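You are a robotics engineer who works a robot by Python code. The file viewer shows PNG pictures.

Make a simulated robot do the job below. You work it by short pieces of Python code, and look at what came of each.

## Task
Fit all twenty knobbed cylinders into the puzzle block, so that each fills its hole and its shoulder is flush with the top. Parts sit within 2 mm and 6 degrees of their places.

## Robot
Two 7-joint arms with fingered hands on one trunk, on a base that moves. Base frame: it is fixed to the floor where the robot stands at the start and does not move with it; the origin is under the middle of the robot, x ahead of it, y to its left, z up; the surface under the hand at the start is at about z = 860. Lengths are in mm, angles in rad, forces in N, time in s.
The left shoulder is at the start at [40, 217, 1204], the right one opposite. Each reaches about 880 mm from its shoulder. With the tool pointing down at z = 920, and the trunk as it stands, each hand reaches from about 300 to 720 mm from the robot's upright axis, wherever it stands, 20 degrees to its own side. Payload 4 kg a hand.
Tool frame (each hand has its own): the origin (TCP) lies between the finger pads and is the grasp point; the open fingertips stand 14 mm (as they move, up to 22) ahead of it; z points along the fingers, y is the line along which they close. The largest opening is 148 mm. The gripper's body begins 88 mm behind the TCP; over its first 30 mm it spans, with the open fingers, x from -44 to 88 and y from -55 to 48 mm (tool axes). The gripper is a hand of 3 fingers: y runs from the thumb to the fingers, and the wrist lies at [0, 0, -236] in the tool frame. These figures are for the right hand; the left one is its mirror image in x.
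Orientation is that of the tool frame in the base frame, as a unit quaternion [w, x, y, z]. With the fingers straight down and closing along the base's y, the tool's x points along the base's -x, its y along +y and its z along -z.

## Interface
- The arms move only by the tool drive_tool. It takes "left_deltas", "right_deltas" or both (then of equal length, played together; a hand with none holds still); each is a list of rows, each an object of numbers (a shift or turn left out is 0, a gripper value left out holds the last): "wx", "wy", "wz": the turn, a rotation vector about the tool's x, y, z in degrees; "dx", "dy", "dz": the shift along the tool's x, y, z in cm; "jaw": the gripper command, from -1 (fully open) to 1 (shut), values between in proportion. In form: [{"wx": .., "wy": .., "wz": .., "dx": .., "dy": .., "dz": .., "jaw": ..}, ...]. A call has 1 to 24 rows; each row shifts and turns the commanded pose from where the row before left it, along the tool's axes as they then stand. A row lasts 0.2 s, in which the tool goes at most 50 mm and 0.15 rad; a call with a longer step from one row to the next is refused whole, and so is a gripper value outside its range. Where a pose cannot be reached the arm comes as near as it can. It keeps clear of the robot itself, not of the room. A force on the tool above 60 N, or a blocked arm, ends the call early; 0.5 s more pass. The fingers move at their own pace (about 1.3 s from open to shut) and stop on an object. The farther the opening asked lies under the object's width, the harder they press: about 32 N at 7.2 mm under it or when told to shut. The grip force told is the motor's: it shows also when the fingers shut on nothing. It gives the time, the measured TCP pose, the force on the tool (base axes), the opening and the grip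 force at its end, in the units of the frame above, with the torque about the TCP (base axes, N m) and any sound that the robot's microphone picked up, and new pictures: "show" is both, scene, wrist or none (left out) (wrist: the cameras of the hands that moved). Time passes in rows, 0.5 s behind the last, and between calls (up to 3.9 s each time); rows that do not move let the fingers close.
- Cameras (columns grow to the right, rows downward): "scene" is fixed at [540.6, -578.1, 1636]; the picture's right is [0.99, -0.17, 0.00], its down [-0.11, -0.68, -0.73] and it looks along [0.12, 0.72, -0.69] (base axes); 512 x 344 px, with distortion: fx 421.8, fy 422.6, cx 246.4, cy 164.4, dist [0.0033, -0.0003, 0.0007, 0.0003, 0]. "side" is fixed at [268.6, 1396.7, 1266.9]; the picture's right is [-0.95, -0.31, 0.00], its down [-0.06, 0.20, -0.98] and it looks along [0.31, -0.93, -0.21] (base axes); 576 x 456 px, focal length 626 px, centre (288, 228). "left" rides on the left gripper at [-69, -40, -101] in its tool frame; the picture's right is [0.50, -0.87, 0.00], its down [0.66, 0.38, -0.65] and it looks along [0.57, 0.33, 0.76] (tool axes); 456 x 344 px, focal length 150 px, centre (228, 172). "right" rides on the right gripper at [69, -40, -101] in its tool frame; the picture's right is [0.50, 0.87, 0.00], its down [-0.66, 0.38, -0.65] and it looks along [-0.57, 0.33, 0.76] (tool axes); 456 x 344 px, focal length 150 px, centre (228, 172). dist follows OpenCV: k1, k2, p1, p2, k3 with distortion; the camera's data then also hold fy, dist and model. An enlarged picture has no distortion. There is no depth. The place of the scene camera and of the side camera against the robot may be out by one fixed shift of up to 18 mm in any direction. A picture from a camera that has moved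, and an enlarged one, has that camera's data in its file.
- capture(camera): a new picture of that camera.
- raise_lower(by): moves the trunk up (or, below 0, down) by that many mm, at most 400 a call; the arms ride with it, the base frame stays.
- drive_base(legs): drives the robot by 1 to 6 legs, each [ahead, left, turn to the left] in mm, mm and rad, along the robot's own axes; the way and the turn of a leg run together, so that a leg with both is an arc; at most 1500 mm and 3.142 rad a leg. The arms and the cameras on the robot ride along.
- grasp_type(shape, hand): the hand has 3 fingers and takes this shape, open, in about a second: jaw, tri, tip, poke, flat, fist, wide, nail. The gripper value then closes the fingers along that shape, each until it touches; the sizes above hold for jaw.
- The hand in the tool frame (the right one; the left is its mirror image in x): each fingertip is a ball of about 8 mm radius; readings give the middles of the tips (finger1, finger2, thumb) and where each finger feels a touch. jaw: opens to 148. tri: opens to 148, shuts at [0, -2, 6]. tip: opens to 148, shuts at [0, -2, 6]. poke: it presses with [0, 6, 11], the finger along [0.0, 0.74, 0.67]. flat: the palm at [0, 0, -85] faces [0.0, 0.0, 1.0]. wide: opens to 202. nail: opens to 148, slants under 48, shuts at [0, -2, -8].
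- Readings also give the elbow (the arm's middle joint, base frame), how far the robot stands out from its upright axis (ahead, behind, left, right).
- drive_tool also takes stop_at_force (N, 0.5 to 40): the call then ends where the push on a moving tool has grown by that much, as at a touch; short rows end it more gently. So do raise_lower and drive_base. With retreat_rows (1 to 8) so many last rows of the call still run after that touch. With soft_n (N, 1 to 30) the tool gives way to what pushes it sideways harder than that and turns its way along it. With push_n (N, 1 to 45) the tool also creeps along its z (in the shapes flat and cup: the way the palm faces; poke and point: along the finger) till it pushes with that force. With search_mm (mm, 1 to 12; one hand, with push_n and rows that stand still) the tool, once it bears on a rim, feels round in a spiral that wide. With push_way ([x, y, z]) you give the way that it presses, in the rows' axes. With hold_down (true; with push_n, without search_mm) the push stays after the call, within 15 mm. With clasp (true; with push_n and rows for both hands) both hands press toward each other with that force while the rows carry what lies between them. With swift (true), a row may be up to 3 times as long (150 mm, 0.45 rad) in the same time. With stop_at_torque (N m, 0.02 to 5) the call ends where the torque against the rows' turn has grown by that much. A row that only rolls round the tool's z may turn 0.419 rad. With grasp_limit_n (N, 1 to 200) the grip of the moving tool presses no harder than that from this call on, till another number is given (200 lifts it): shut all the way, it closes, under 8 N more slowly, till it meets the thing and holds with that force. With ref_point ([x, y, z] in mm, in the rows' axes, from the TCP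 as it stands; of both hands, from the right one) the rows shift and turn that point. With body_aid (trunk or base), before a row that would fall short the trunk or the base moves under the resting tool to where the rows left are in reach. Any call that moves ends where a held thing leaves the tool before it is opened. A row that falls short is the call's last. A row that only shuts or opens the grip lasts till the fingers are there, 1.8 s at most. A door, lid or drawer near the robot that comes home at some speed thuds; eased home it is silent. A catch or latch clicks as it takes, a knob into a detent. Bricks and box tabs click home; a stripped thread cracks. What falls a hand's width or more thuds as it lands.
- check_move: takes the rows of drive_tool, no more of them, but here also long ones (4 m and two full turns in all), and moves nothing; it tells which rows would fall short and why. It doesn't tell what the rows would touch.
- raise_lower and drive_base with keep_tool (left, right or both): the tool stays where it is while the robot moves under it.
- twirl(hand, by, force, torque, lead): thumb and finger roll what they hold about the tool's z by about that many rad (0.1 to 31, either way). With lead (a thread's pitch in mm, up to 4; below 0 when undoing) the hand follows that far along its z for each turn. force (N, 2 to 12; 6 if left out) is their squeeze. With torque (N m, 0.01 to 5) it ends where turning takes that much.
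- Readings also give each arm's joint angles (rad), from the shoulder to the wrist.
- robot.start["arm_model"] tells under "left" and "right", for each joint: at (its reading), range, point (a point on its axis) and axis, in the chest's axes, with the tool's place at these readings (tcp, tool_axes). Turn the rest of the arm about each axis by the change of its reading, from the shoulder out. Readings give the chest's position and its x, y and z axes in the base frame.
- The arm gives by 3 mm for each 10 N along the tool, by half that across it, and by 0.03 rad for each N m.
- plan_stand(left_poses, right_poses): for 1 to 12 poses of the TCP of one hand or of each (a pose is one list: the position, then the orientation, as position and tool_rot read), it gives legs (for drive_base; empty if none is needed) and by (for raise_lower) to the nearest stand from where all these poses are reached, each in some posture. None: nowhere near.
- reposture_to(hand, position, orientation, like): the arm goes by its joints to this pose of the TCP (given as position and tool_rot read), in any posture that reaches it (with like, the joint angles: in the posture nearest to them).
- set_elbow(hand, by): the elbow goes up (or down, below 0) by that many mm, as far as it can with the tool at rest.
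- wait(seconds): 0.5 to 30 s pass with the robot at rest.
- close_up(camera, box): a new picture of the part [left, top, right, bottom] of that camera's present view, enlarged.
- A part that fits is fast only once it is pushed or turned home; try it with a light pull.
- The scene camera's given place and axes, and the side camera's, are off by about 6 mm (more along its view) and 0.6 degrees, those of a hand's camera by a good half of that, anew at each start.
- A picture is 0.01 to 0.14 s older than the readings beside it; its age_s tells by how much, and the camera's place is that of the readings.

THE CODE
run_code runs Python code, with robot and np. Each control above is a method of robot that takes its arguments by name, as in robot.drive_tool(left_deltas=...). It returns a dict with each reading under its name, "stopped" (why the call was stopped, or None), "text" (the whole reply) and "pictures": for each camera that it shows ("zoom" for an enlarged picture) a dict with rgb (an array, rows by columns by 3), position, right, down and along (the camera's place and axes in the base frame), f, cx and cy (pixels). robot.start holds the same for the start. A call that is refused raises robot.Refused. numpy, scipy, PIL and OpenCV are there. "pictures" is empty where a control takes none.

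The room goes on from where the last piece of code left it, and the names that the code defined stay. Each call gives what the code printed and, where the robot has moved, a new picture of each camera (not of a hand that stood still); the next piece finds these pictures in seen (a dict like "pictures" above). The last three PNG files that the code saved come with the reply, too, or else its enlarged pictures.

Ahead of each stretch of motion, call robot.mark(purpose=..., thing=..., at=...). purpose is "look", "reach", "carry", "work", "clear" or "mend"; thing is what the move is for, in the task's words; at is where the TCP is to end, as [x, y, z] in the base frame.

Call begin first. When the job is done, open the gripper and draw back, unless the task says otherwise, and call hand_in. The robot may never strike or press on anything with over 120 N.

Request:
begin()

```text
The code runs in /workdir/runs/start0.
t: 0.0
left_position: [362.7, 273.0, 1196.6]
left_tool_rot: [0.0, 0.0, 1.0, -0.002]
left_ft_force: [-0.3, -0.6, 0.0]
left_torque: [-0.03, -0.01, 0.02]
left_width: 148.0
left_gripper_force: 0.2
left_shape: jaw
left_fingertips: [[-70.8, 40.5, 5.6], [70.8, 41.6, 6.3], [-0.1, -82.2, 5.8]]
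left_joint angles: [2.122, 0.967, -1.464, 2.039, -1.965, 2.45, -1.333]
left_elbow: [237.7, 500.2, 1330.0]
right_position: [376.8, -66.4, 1149.3]
right_tool_rot: [-0.001, 0.0, 1.0, 0.0]
right_ft_force: [0.1, 0.3, 0.5]
right_torque: [0.02, -0.01, -0.01]
right_width: 147.6
right_gripper_force: 0.2
right_shape: jaw
right_fingertips: [[71.2, 41.1, 5.5], [-70.6, 40.5, 5.9], [0.1, -81.5, 5.5]]
right_joint angles: [1.836, 0.405, -1.264, 1.99, -2.023, 2.316, 2.396]
right_elbow: [372.9, -334.7, 1304.7]
trunk travel left (down, up): [-375.0, 131.0]
robot x, y, heading: [0.9, 3.6, -0.005]
stands out: [460.0, 276.0, 569.0, 400.0]
chest position: [5.0, 0.8, 1203.5]
chest axes: [[1.0, 0.0, -0.0041], [0.0, 1.0, -0.001], [0.0041, 0.001, 1.0]]
at 0 s; pictures: scene, right, left, side
```

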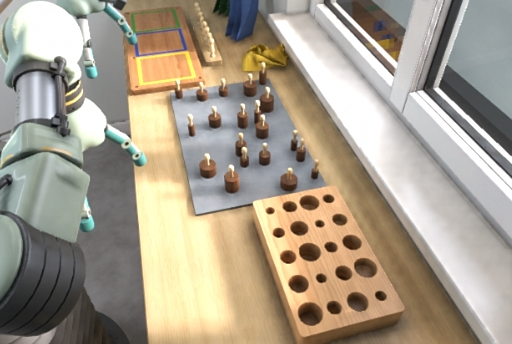

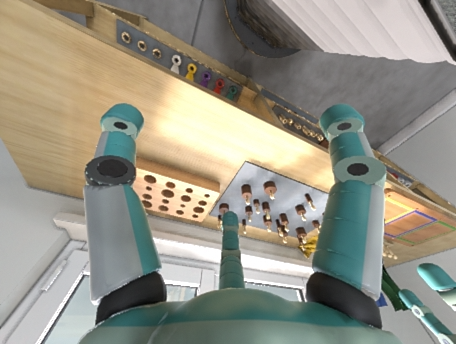

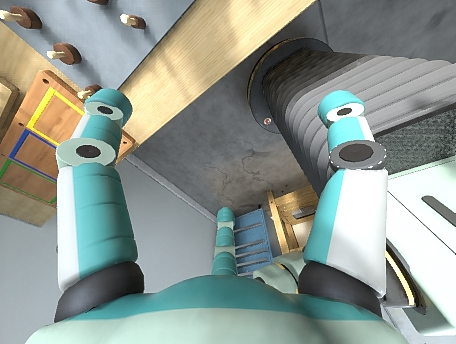

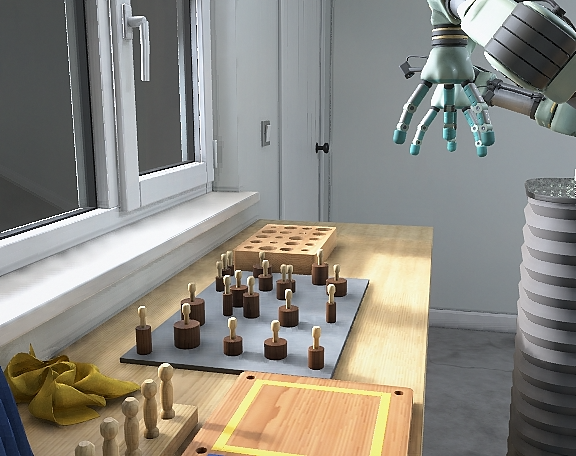

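```python
import numpy as np, cv2, json
from PIL import Image
print(robot.start.keys())
for k,v in robot.start['pictures'].items():
    print(k,{a:(b if a!='rgb' else b.shape) for a,b in v.items()})
print(robot.start['arm_model'])
r=robot.close_up(camera='scene',box=[240,175,420,344])
z=r['pictures']['zoom']; print({a:(b if a!='rgb' else b.shape) for a,b in z.items()})
r2=robot.close_up(camera='scene',box=[160,55,340,220])
r3=robot.close_up(camera='side',box=[110,210,380,390])
print(r['text'])
```

```text
dict_keys(['stopped', 'text', 't', 'left_position', 'left_tool_rot', 'left_ft_force', 'left_torque', 'left_width', 'left_gripper_force', 'left_shape', 'left_fingertips', 'left_joint angles', 'left_elbow', 'right_position', 'right_tool_rot', 'right_ft_force', 'right_torque', 'right_width', 'right_gripper_force', 'right_shape', 'right_fingertips', 'right_joint angles', 'right_elbow', 'trunk travel left (down, up)', 'robot x, y, heading', 'stands out', 'chest position', 'chest axes', 'pictures', 'arm_model'])
scene {'position': array([ 540.6, -578.1, 1636. ]), 'right': array([ 0.9859, -0.1675,  0.    ]), 'down': array([-0.1149, -0.6762, -0.7277]), 'along': array([ 0.1219,  0.7174, -0.6859]), 'f': 421.8, 'cx': 246.4, 'cy': 164.4, 'fy': 422.6, 'dist': array([ 0.0033, -0.0003,  0.0007,  0.0003,  0.    ]), 'model': 'radial', 'age_s': 0.097, 'rgb': (344, 512, 3)}
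right {'position': array([ 309.5, -105.1, 1251.6]), 'right': array([-0.4992,  0.8665,  0.0011]), 'down': array([0.6571, 0.3776, 0.6524]), 'along': array([ 0.5649,  0.3265, -0.7578]), 'f': 149.8, 'cx': 228.0, 'cy': 172.0, 'age_s': 0.033, 'rgb': (344, 456, 3)}
left {'position': array([ 431.8,  232.7, 1297.6]), 'right': array([-5.000e-01, -8.661e-01,  7.000e-04]), 'down': array([-0.6554,  0.3789,  0.6535]), 'along': array([-0.5662,  0.3262, -0.7569]), 'f': 149.8, 'cx': 228.0, 'cy': 172.0, 'age_s': 0.039, 'rgb': (344, 456, 3)}
side {'position': array([ 268.6, 1396.7, 1266.9]), 'right': array([-0.9499, -0.3126,  0.    ]), 'down': array([-0.0649,  0.1973, -0.9782]), 'along': array([ 0.3057, -0.9292, -0.2077]), 'f': 626.4, 'cx': 288.0, 'cy': 228.0, 'age_s': 0.059, 'rgb': (456, 576, 3)}
{'left': {'at': [2.1218, 0.96674, -1.46468, 2.03802, -1.96454, 2.45131, -1.33378], 'range': [[-1.15192, 2.96706], [-0.40143, 2.56563], [-2.56563, 2.56563], [0.03491, 2.51327], [-2.86234, 2.86234], [-2.86234, 2.86234], [-3.00197, 3.00197]], 'point': [[35.1, 145.2, 1.1], [35.1, 215.4, 1.2], [88.0, 305.5, 34.1], [230.6, 498.9, 126.4], [283.7, 435.5, 170.8], [350.5, 270.2, 233.1], [350.9, 270.2, 178.1]], 'axis': [[0.0, -1.0, -0.001], [-0.527, -0.0008, 0.8499], [-0.4827, -0.8228, -0.3001], [0.5981, -0.0593, -0.7992], [-0.3538, 0.8753, -0.3297], [0.1995, 0.8413, 0.5024], [-0.0071, -0.0009, 1.0]], 'slides': [False, False, False, False, False, False, False], 'tcp': [352.2, 270.4, -2.5], 'tool_axes': [[-1.0, -0.0003, -0.0071], [-0.0004, 1.0, 0.0009], [0.0071, 0.0009, -1.0]]}, 'right': {'at': [1.83574, 0.40474, -1.26397, 1.9902, -2.02196, 2.31535, 2.39599], 'range': [[-1.15192, 2.96706], [-0.40143, 2.56563], [-2.56563, 2.56563], [0.03491, 2.51327], [-2.86234, 2.86234], [-2.86234, 2.86234], [-3.00197, 3.00197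]], 'point': [[35.1, -147.6, 0.8], [35.1, -217.7, 0.8], [132.2, -260.9, 27.5], [367.2, -335.3, 101.6], [385.8, -250.1, 136.1], [366.2, -68.6, 184.9], [366.6, -68.6, 129.9]], 'axis': [[0.0, -1.0, -0.001], [0.2658, 0.0009, -0.964], [0.8861, -0.3941, 0.244], [-0.3681, -0.2785, 0.8871], [-0.1037, 0.9604, 0.2585], [-0.6329, 0.588, -0.5037], [0.0067, 0.0013, -1.0]], 'slides': [False, False, False, False, False, False, False], 'tcp': [367.8, -68.3, -50.7], 'tool_axes': [[-1.0, -0.0001, -0.0067], [-0.0001, 1.0, 0.0013], [0.0067, 0.0013, -1.0]]}}
{'position': array([ 540.6, -578.1, 1636. ]), 'right': array([ 0.9859, -0.1675,  0.    ]), 'down': array([-0.1149, -0.6762, -0.7277]), 'along': array([ 0.1219,  0.7174, -0.6859]), 'f': 865.1, 'cx': 84.6, 'cy': -21.6, 'age_s': 0.097, 'rgb': (346, 512, 3)}
2.05 times; it has an f, cx and cy of its own
at 0 s; pictures: 002_zoom.png, 003_zoom.png, 004_zoom.png
```

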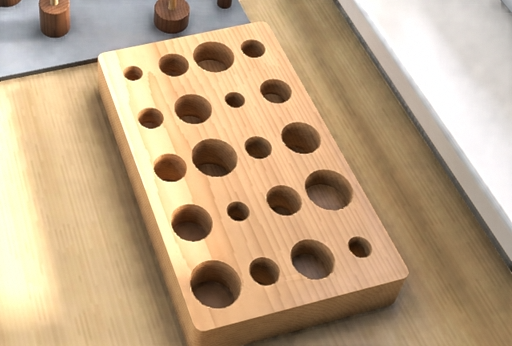

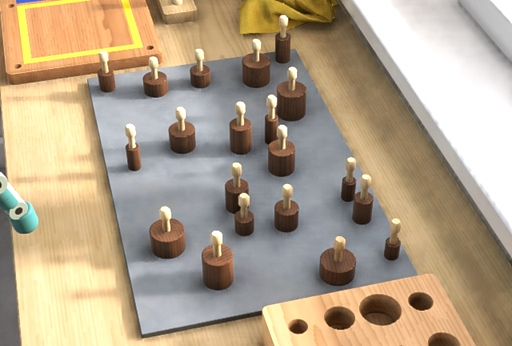

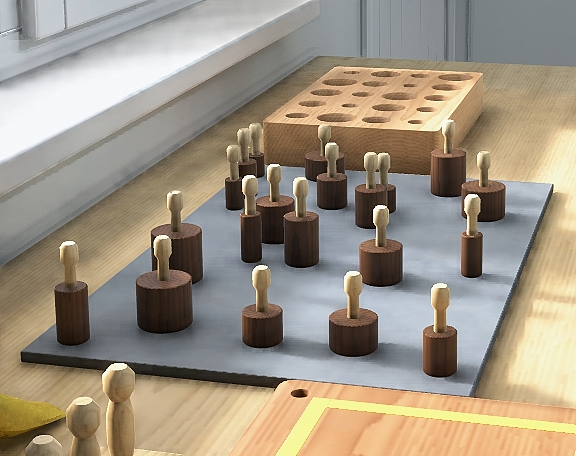

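```python
import pickle,os
Z={}
def zoom(cam,box,name,save=True):
    r=robot.close_up(camera=cam,box=box)
    z=r['pictures']['zoom']; Z[name]=z
    return z
def show(imgs,name,scale=1):
    im=Image.fromarray(np.ascontiguousarray(imgs))
    if scale!=1: im=im.resize((int(im.width*scale),int(im.height*scale)),Image.LANCZOS)
    im.save(name)
zoom('scene',[250,180,340,240],'b1')
zoom('scene',[300,180,390,240],'b1b')
zoom('scene',[265,230,355,290],'b2')
zoom('scene',[310,230,400,290],'b2b')
zoom('scene',[275,280,365,340],'b3')
zoom('scene',[320,275,410,335],'b3b')
print({k:(v['f'],v['rgb'].shape) for k,v in Z.items()})
show(np.vstack([np.hstack([Z['b1']['rgb'],Z['b1b']['rgb']]),np.hstack([Z['b2']['rgb'],Z['b2b']['rgb']]),np.hstack([Z['b3']['rgb'],Z['b3b']['rgb']])]),'blk.png',1.4)
```

```text
{'b1': (2400.6, (346, 512, 3)), 'b1b': (2400.6, (346, 512, 3)), 'b2': (2400.6, (346, 512, 3)), 'b2b': (2402.8, (346, 512, 3)), 'b3': (2400.6, (346, 512, 3)), 'b3b': (2402.8, (346, 512, 3))}
at 0 s; pictures: blk.png
```

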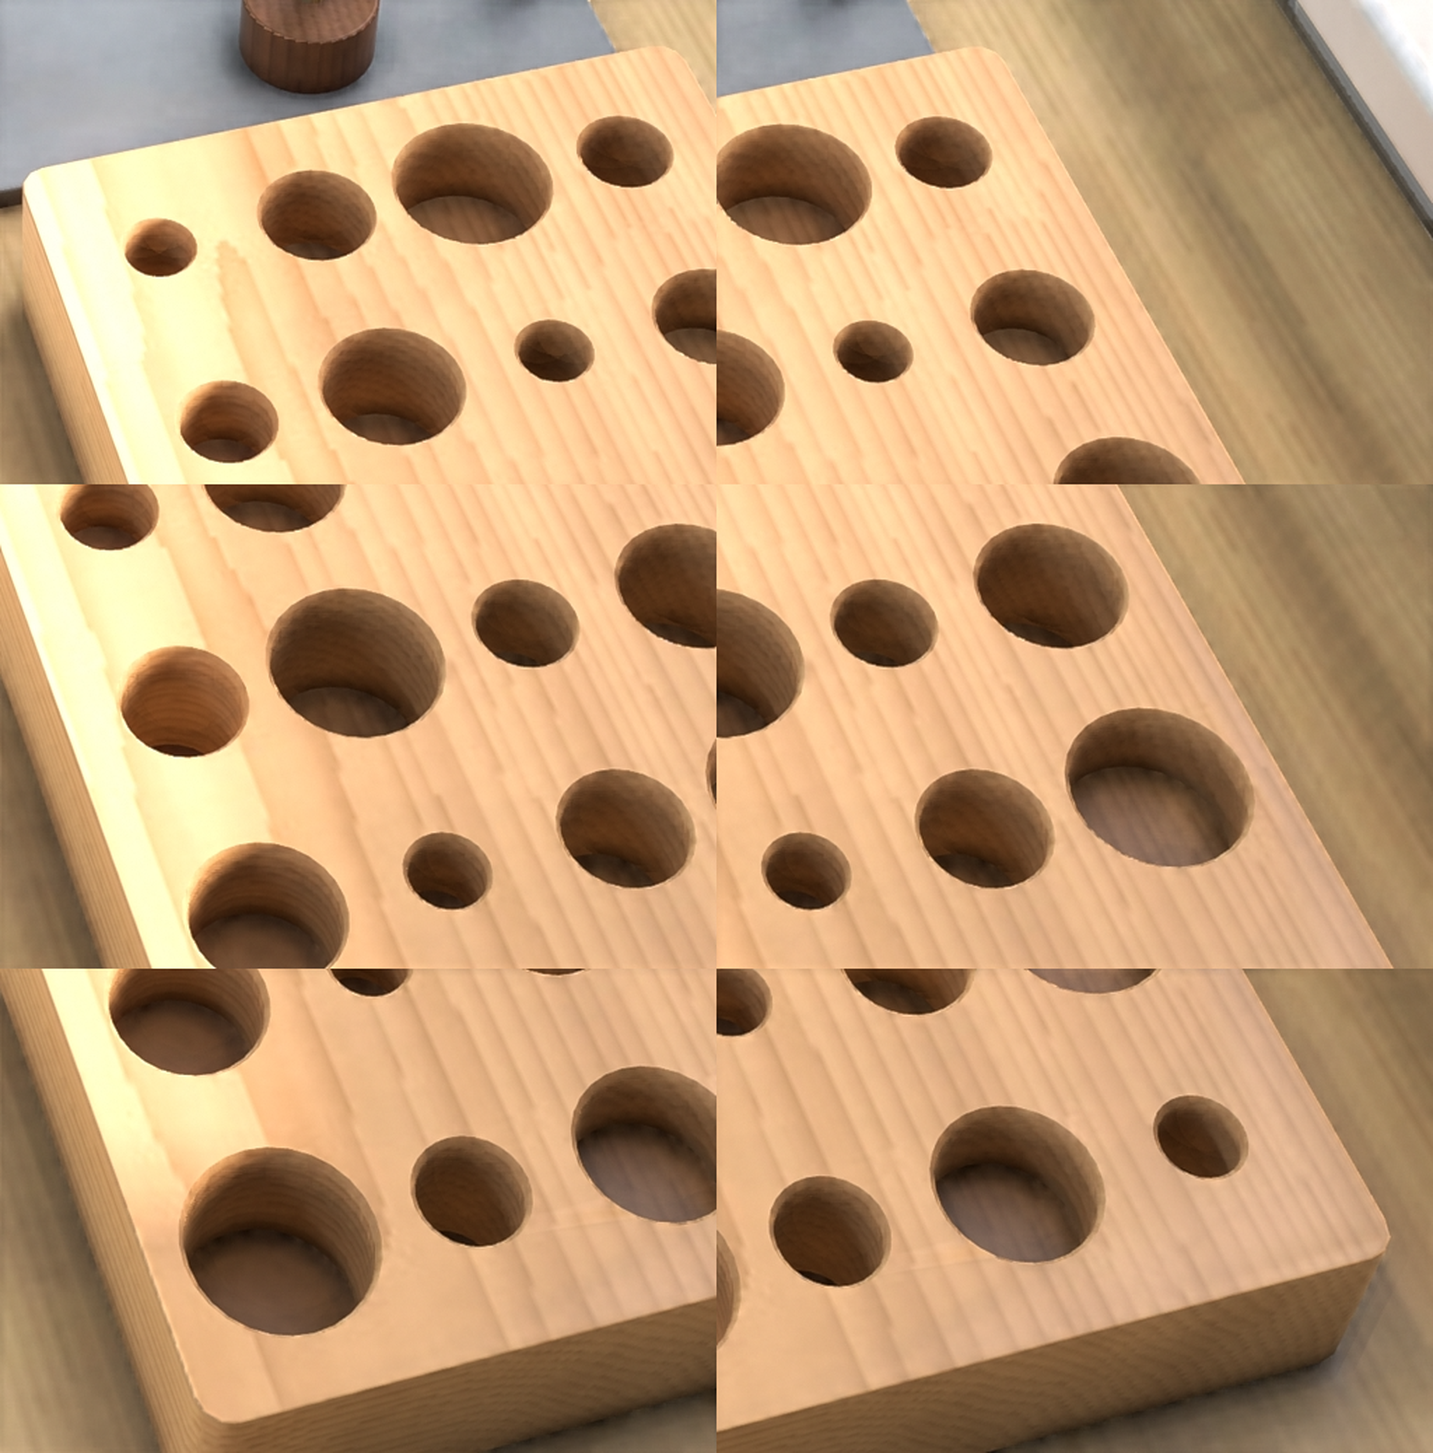

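```python
def mosaic(cam,box,S=6.0,ref=None):
    # returns virtual pinhole camera w/ rgb
    ref=ref or robot.start['pictures'][cam]
    H,W=ref['rgb'].shape[:2]
    f0=ref['f']; cx0=ref['cx']; cy0=ref['cy']
    F=f0*S
    l,t,r_,b=box
    OW,OH=int((r_-l)*S),int((b-t)*S)
    CX=(cx0-l)*S; CY=(cy0-t)*S
    acc=np.zeros((OH,OW,3),np.float32); wt=np.zeros((OH,OW),np.float32)
    tw,th=W/S,H/S
    nx=max(1,int(np.ceil((r_-l-tw)/(tw*0.85)))+1); ny=max(1,int(np.ceil((b-t-th)/(th*0.85)))+1)
    for x in np.linspace(l,max(l,r_-tw),nx):
        for y in np.linspace(t,max(t,b-th),ny):
            bx=[float(x),float(y),float(min(W,x+tw)),float(min(H,y+th))]
            z=robot.close_up(camera=cam,box=bx)['pictures']['zoom']
            s=F/z['f']
            # pixel convention: continuous coords, centre of pixel i is i+0.5 (assumed)
            M=np.array([[s,0,CX-s*z['cx']+0.5*s-0.5],[0,s,CY-s*z['cy']+0.5*s-0.5]])
            h,w=z['rgb'].shape[:2]
            ww=np.minimum.outer(np.minimum(np.arange(h),np.arange(h)[::-1]),np.minimum(np.arange(w),np.arange(w)[::-1])).astype(np.float32)
            ww=np.clip(ww-1,0,25)**2+0
            im=cv2.warpAffine(z['rgb'].astype(np.float32),M,(OW,OH),flags=cv2.INTER_CUBIC,borderMode=cv2.BORDER_REPLICATE)
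            w2=cv2.warpAffine(ww,M,(OW,OH))
            acc+=im*w2[...,None]; wt+=w2
    out=np.clip(acc/np.maximum(wt,1e-6)[...,None],0,255).astype(np.uint8)
    return dict(rgb=out,f=F,cx=CX,cy=CY,position=np.array(z['position']),right=np.array(z['right']),down=np.array(z['down']),along=np.array(z['along']))
MS=mosaic('scene',[160,50,415,344])
print(MS['rgb'].shape)
MD=mosaic('side',[110,215,445,390])
print(MD['rgb'].shape)
pickle.dump((MS,MD),open('mos0.pkl','wb'))
show(MS['rgb'][:1020,:1100],'ms_cyl.png',1.4)
show(MD['rgb'][:,:1650],'md.png')
```

```text
(1764, 1530, 3)
(1050, 2010, 3)
at 0 s; pictures: ms_cyl.png, md.png
```

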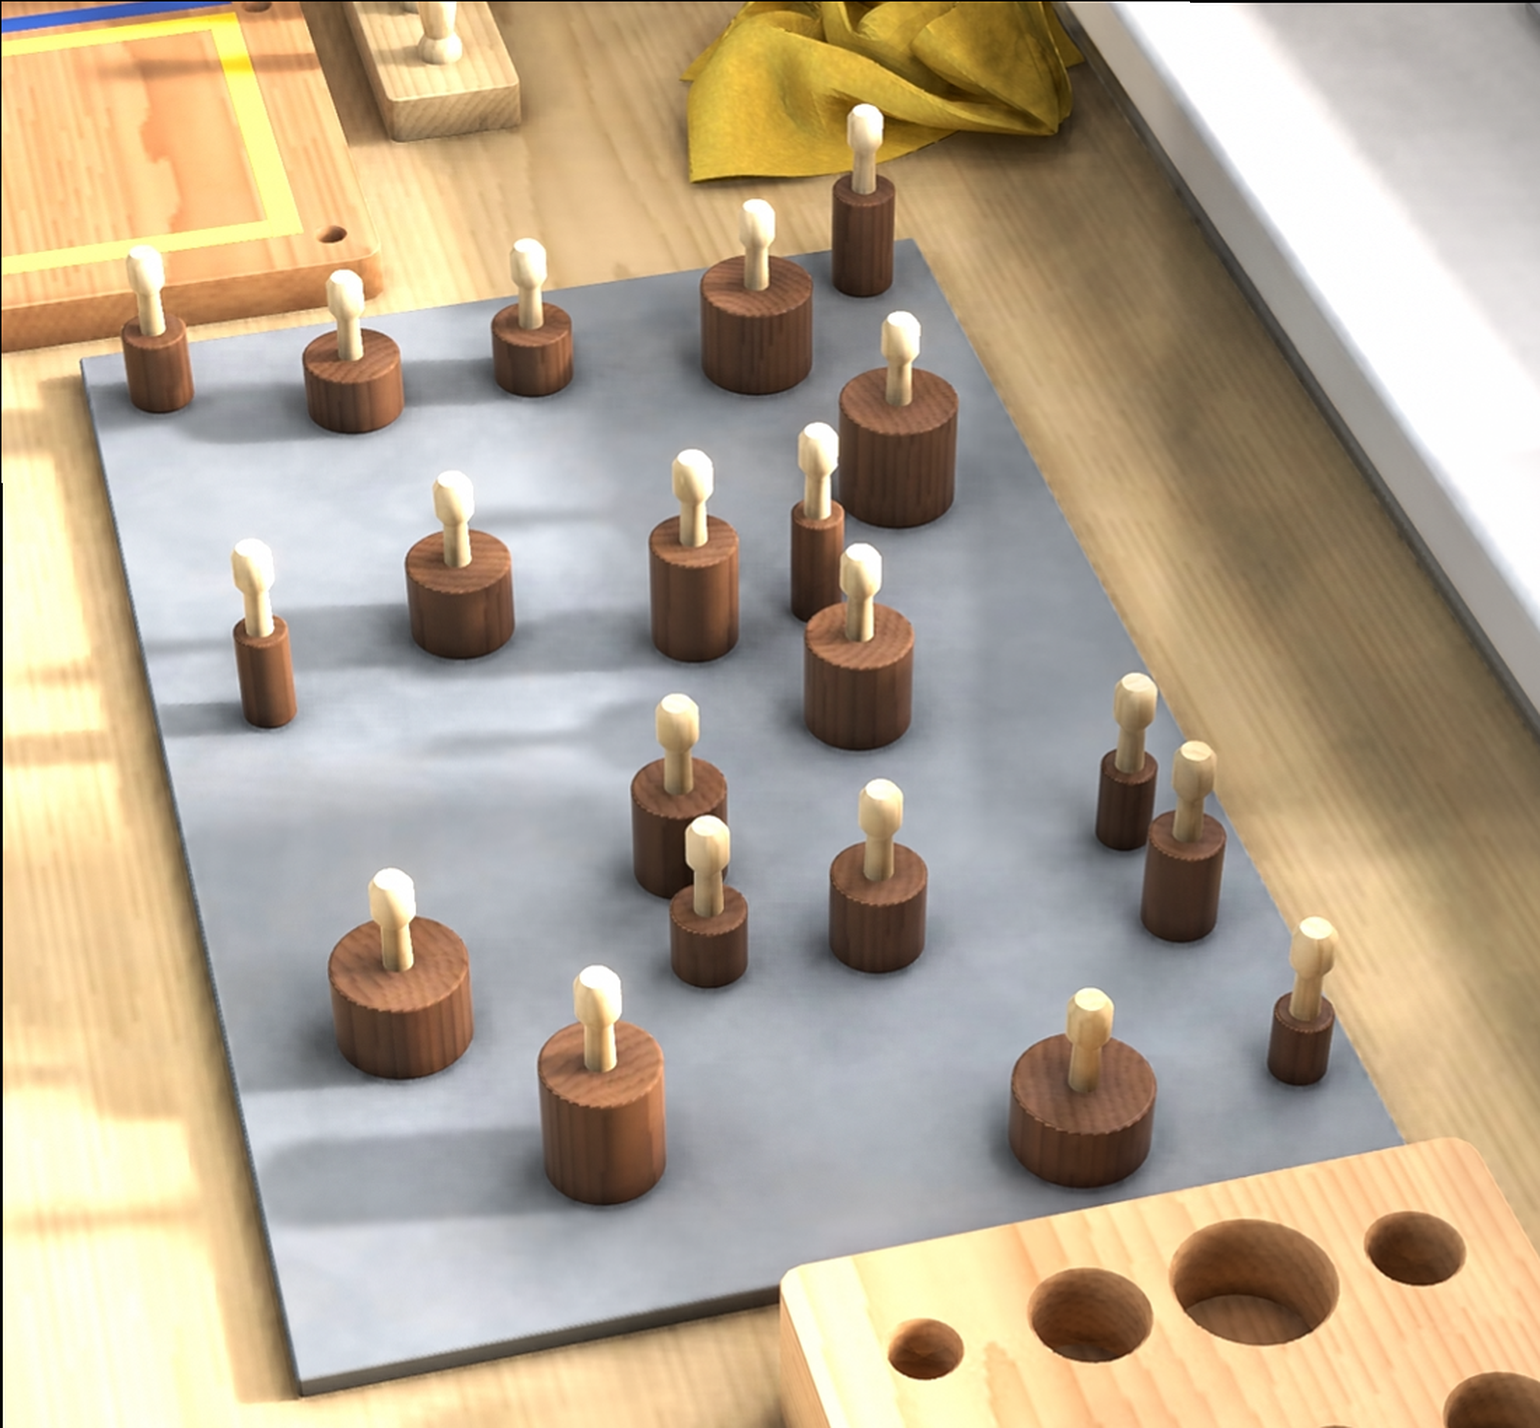

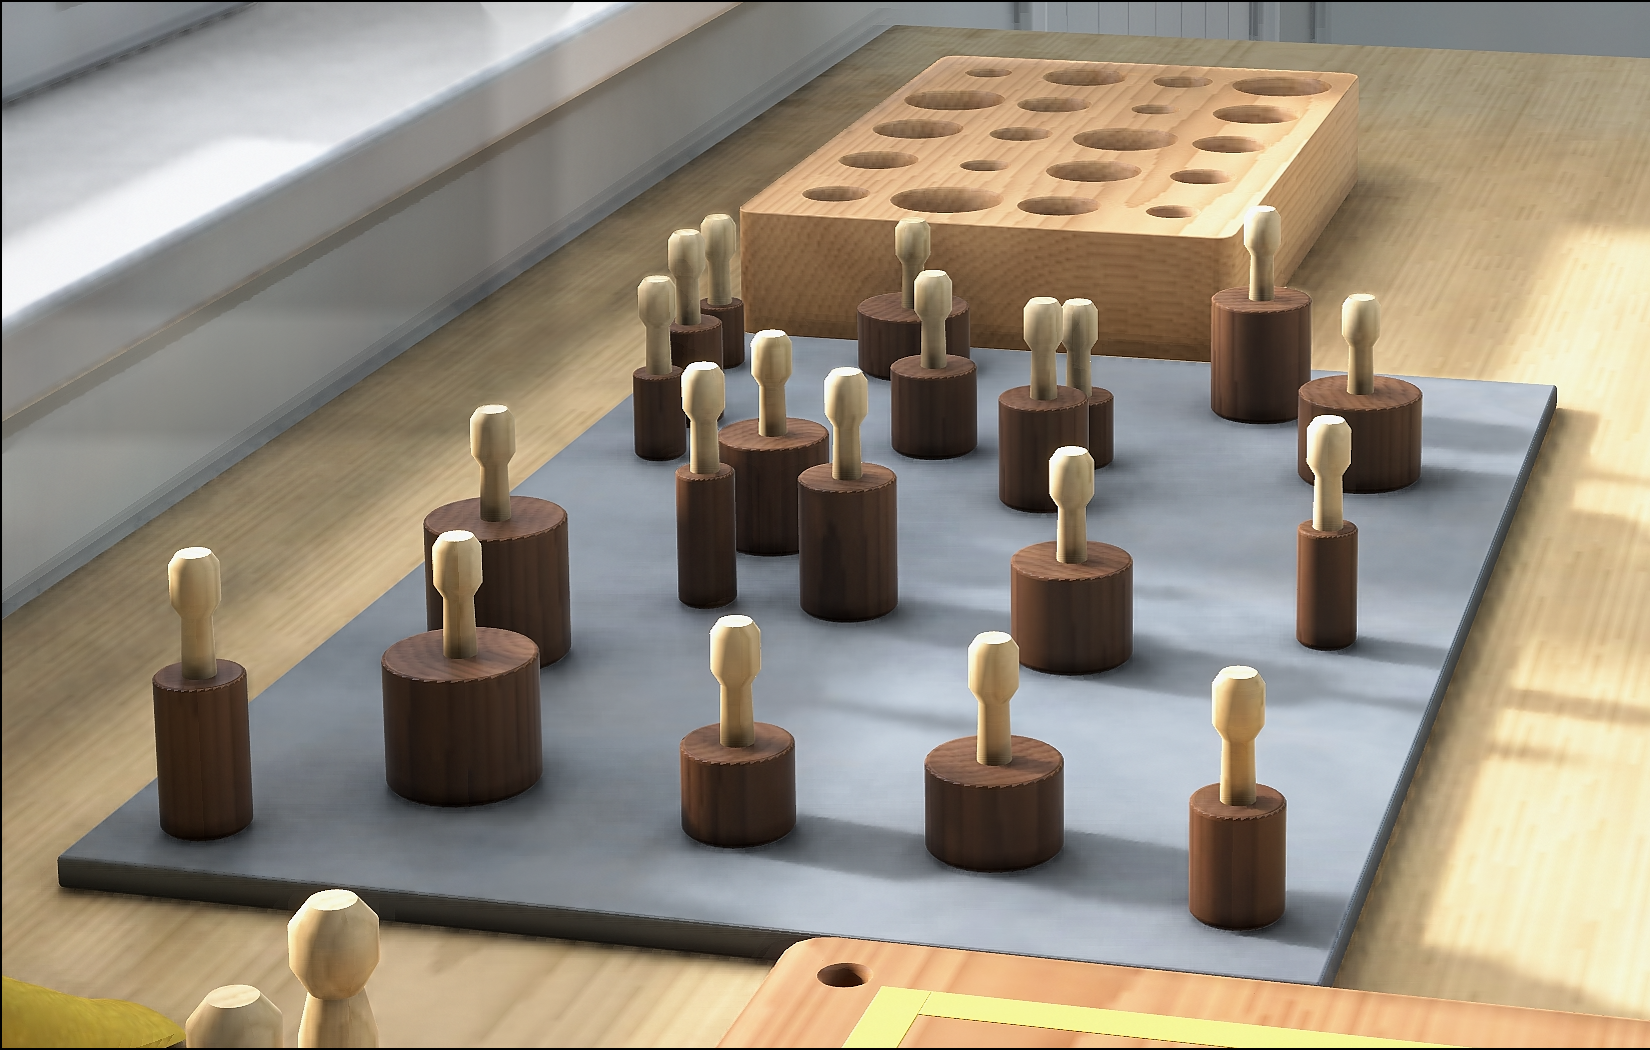

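```python
from scipy.spatial.transform import Rotation as Rot
from scipy.optimize import least_squares
def Rm(c):
    M=np.array([c['right'],c['down'],c['along']],float)
    U,_,Vt=np.linalg.svd(M); return U@Vt
def proj(c,P):
    P=np.asarray(P,float); q=(P-c['position'])@Rm(c).T
    return np.stack([c['f']*q[...,0]/q[...,2]+c['cx'],c['f']*q[...,1]/q[...,2]+c['cy']],-1)
def ray(c,uv):
    uv=np.asarray(uv,float)
    d=np.stack([(uv[...,0]-c['cx'])/c['f'],(uv[...,1]-c['cy'])/c['f'],np.ones(uv.shape[:-1])],-1)@Rm(c)
    return d/np.linalg.norm(d,axis=-1,keepdims=True)
def onz(c,uv,z):
    d=ray(c,uv); t=(z-c['position'][2])/d[...,2]
    return c['position']+d*t[...,None]
def tri(obs):
    A=np.zeros((3,3)); b=np.zeros(3)
    for c,uv in obs:
        d=ray(c,uv); M=np.eye(3)-np.outer(d,d); A+=M; b+=M@c['position']
    P=np.linalg.solve(A,b)
    e=[np.linalg.norm(np.cross(P-c['position'],ray(c,uv))) for c,uv in obs]
    return P,e
ks=np.array([(145,253),(344,277),(527,246),(757,207),(865,111),(900,319),(818,431),(692,458),(452,479),(251,547),(861,552),(677,703),(707,825),(881,788),(1136,682),(1196,750),(1317,927),(1090,998),(597,976),(391,878)])/1.4
kd=np.array([(1239,672),(993,637),(735,621),(456,536),(194,552),(492,409),(702,366),(846,372),(1071,451),(1329,420),(770,334),(1043,301),(1079,302),(932,273),(656,279),(684,233),(717,217),(912,222),(1262,209),(1360,297)],float)
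K0=[]
for i in range(20):
    P,e=tri([(MS,ks[i]),(MD,kd[i])]); K0.append(P); print(i+1,P.round(1),np.round(e,1))
K0=np.array(K0)
HS=mosaic('scene',[50,0,170,240]); HD=mosaic('side',[380,30,510,170])
show(HS['rgb'],'hs.png'); show(HD['rgb'],'hd.png')
show(MS['rgb'][780:,520:],'ms_blk.png',1.5)
```

```text
1 [510.  557.5 935.3] [9.3 9.3]
2 [580.9 536.6 929.6] [9.3 9.3]
3 [649.3 544.2 929.7] [9.5 9.5]
4 [733.9 534.9 941.8] [9.7 9.7]
5 [784.2 583.3 948.4] [9.7 9.7]
6 [768.5 444.3 947.9] [9.7 9.7]
7 [727.9 384.5 947.5] [9.5 9.5]
8 [683.7 377.5 947.2] [9.5 9.5]
9 [605.2 397.9 935. ] [9.1 9.1]
10 [535.9 365.5 940.5] [8.8 8.8]
11 [730.6 324.7 941.1] [9.6 9.6]
12 [659.9 260.9 940.3] [9.2 9.2]
13 [661.8 216.9 928.2] [9.3 9.3]
14 [715.3 216.6 934.6] [9.4 9.4]
15 [803.9 251.1 935. ] [9.8 9.8]
16 [811.5 209.6 940.6] [9.7 9.7]
17 [829.8 139.5 928.4] [10. 10.]
18 [757.7 123.6 927.4] [9.6 9.6]
19 [617.9 140.  945.3] [8.7 8.7]
20 [565.6 205.  933.6] [8.3 8.3]
at 0 s; pictures: hs.png, hd.png, ms_blk.png
```

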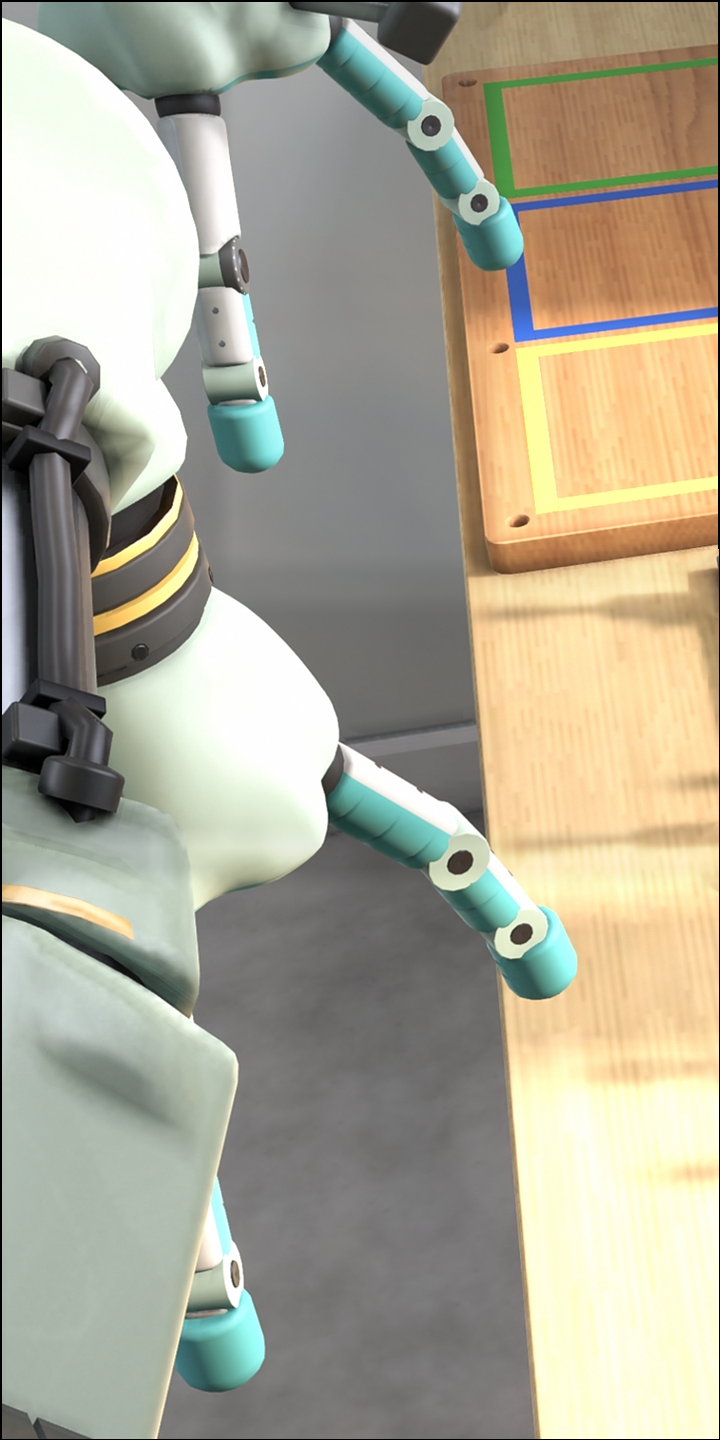

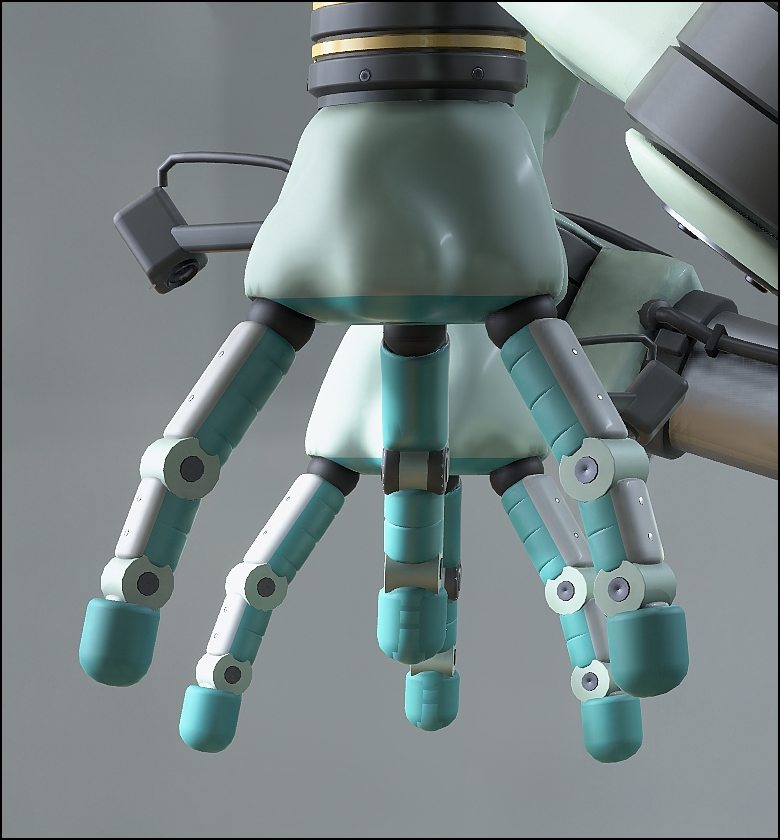

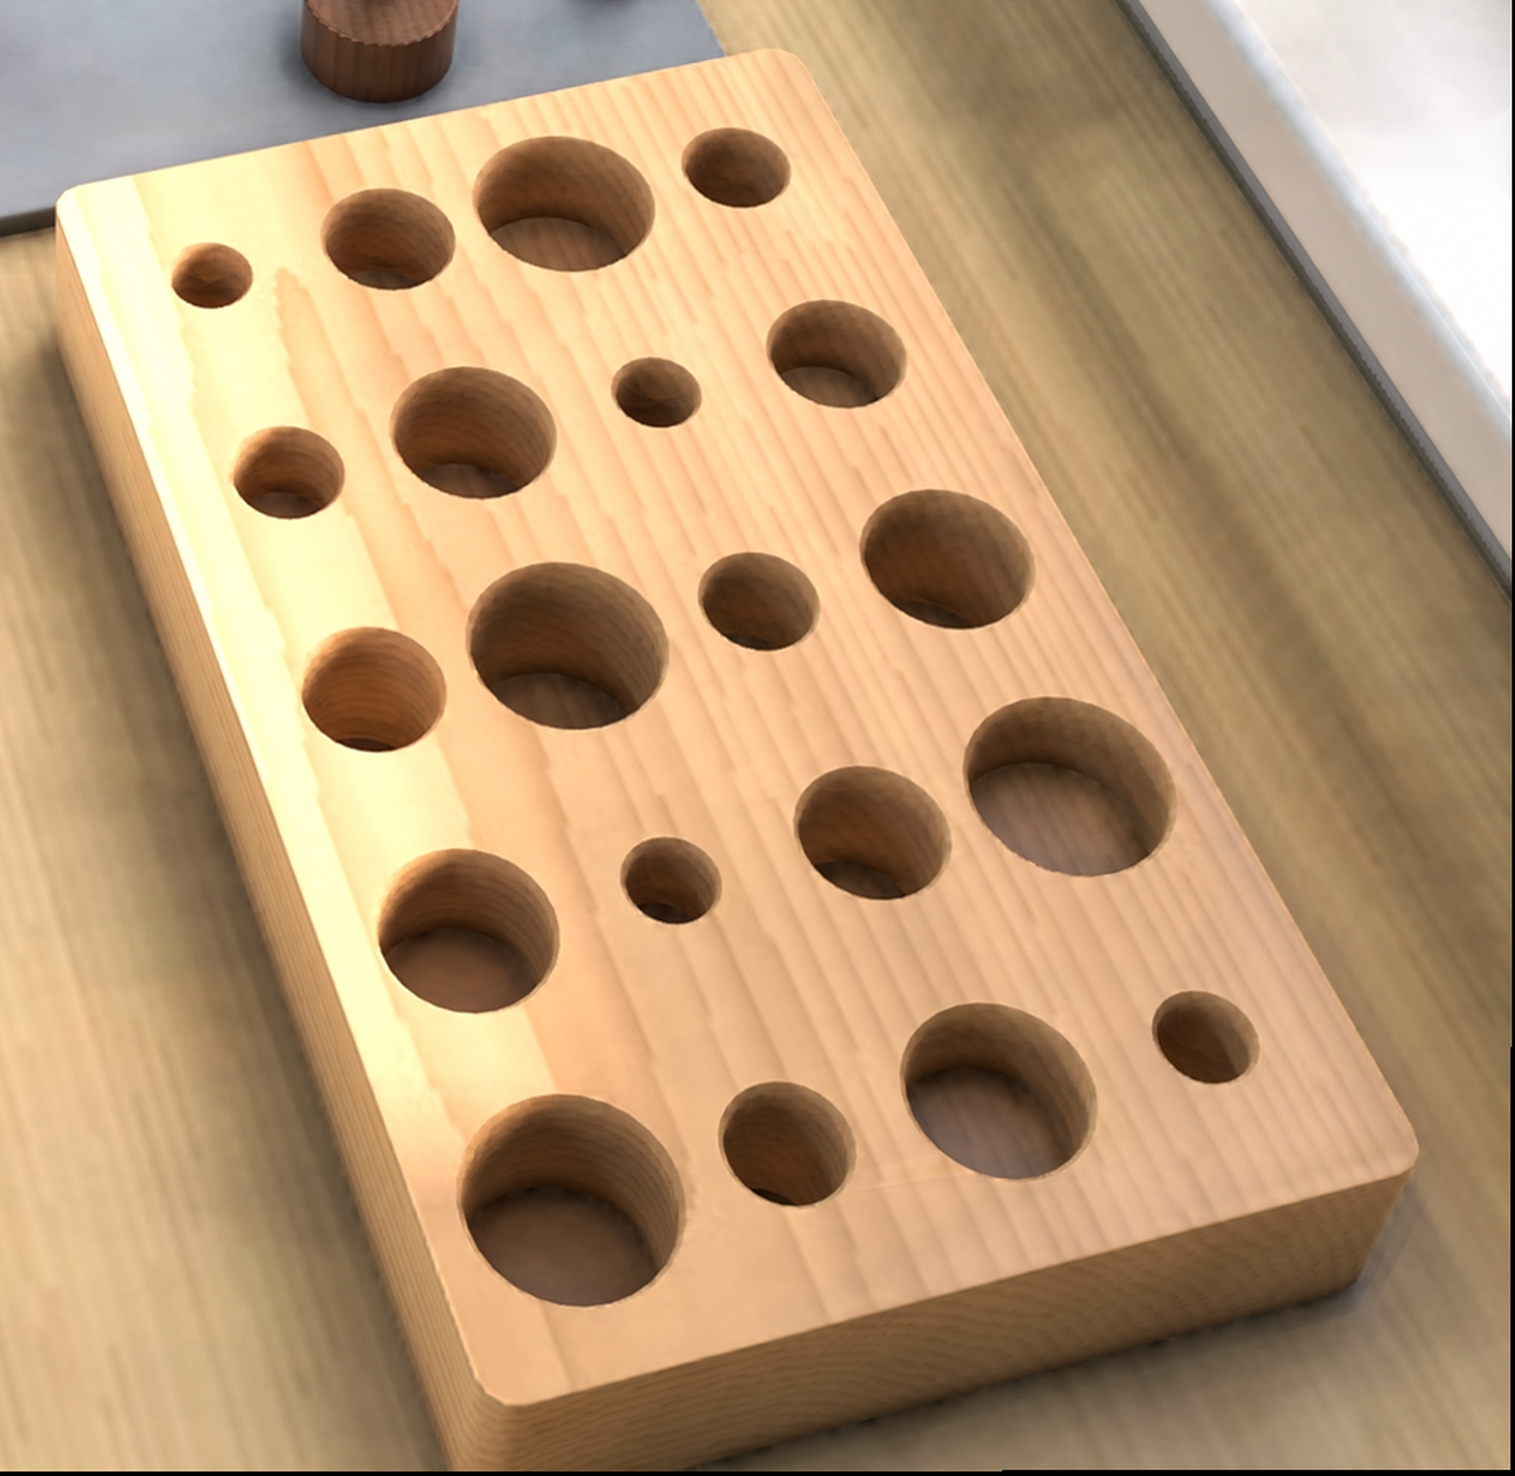

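```python
import time
WR=mosaic('right',[125,150,330,260]); WL=mosaic('left',[0,0,170,120])
show(WR['rgb'],'wr.png',1.3); show(WL['rgb'],'wl.png',1.2)
r=robot.capture(camera='right'); show(r['pictures']['right']['rgb'],'r0.png',3)
```

```text
at 0 s; pictures: wr.png, wl.png, r0.png
```

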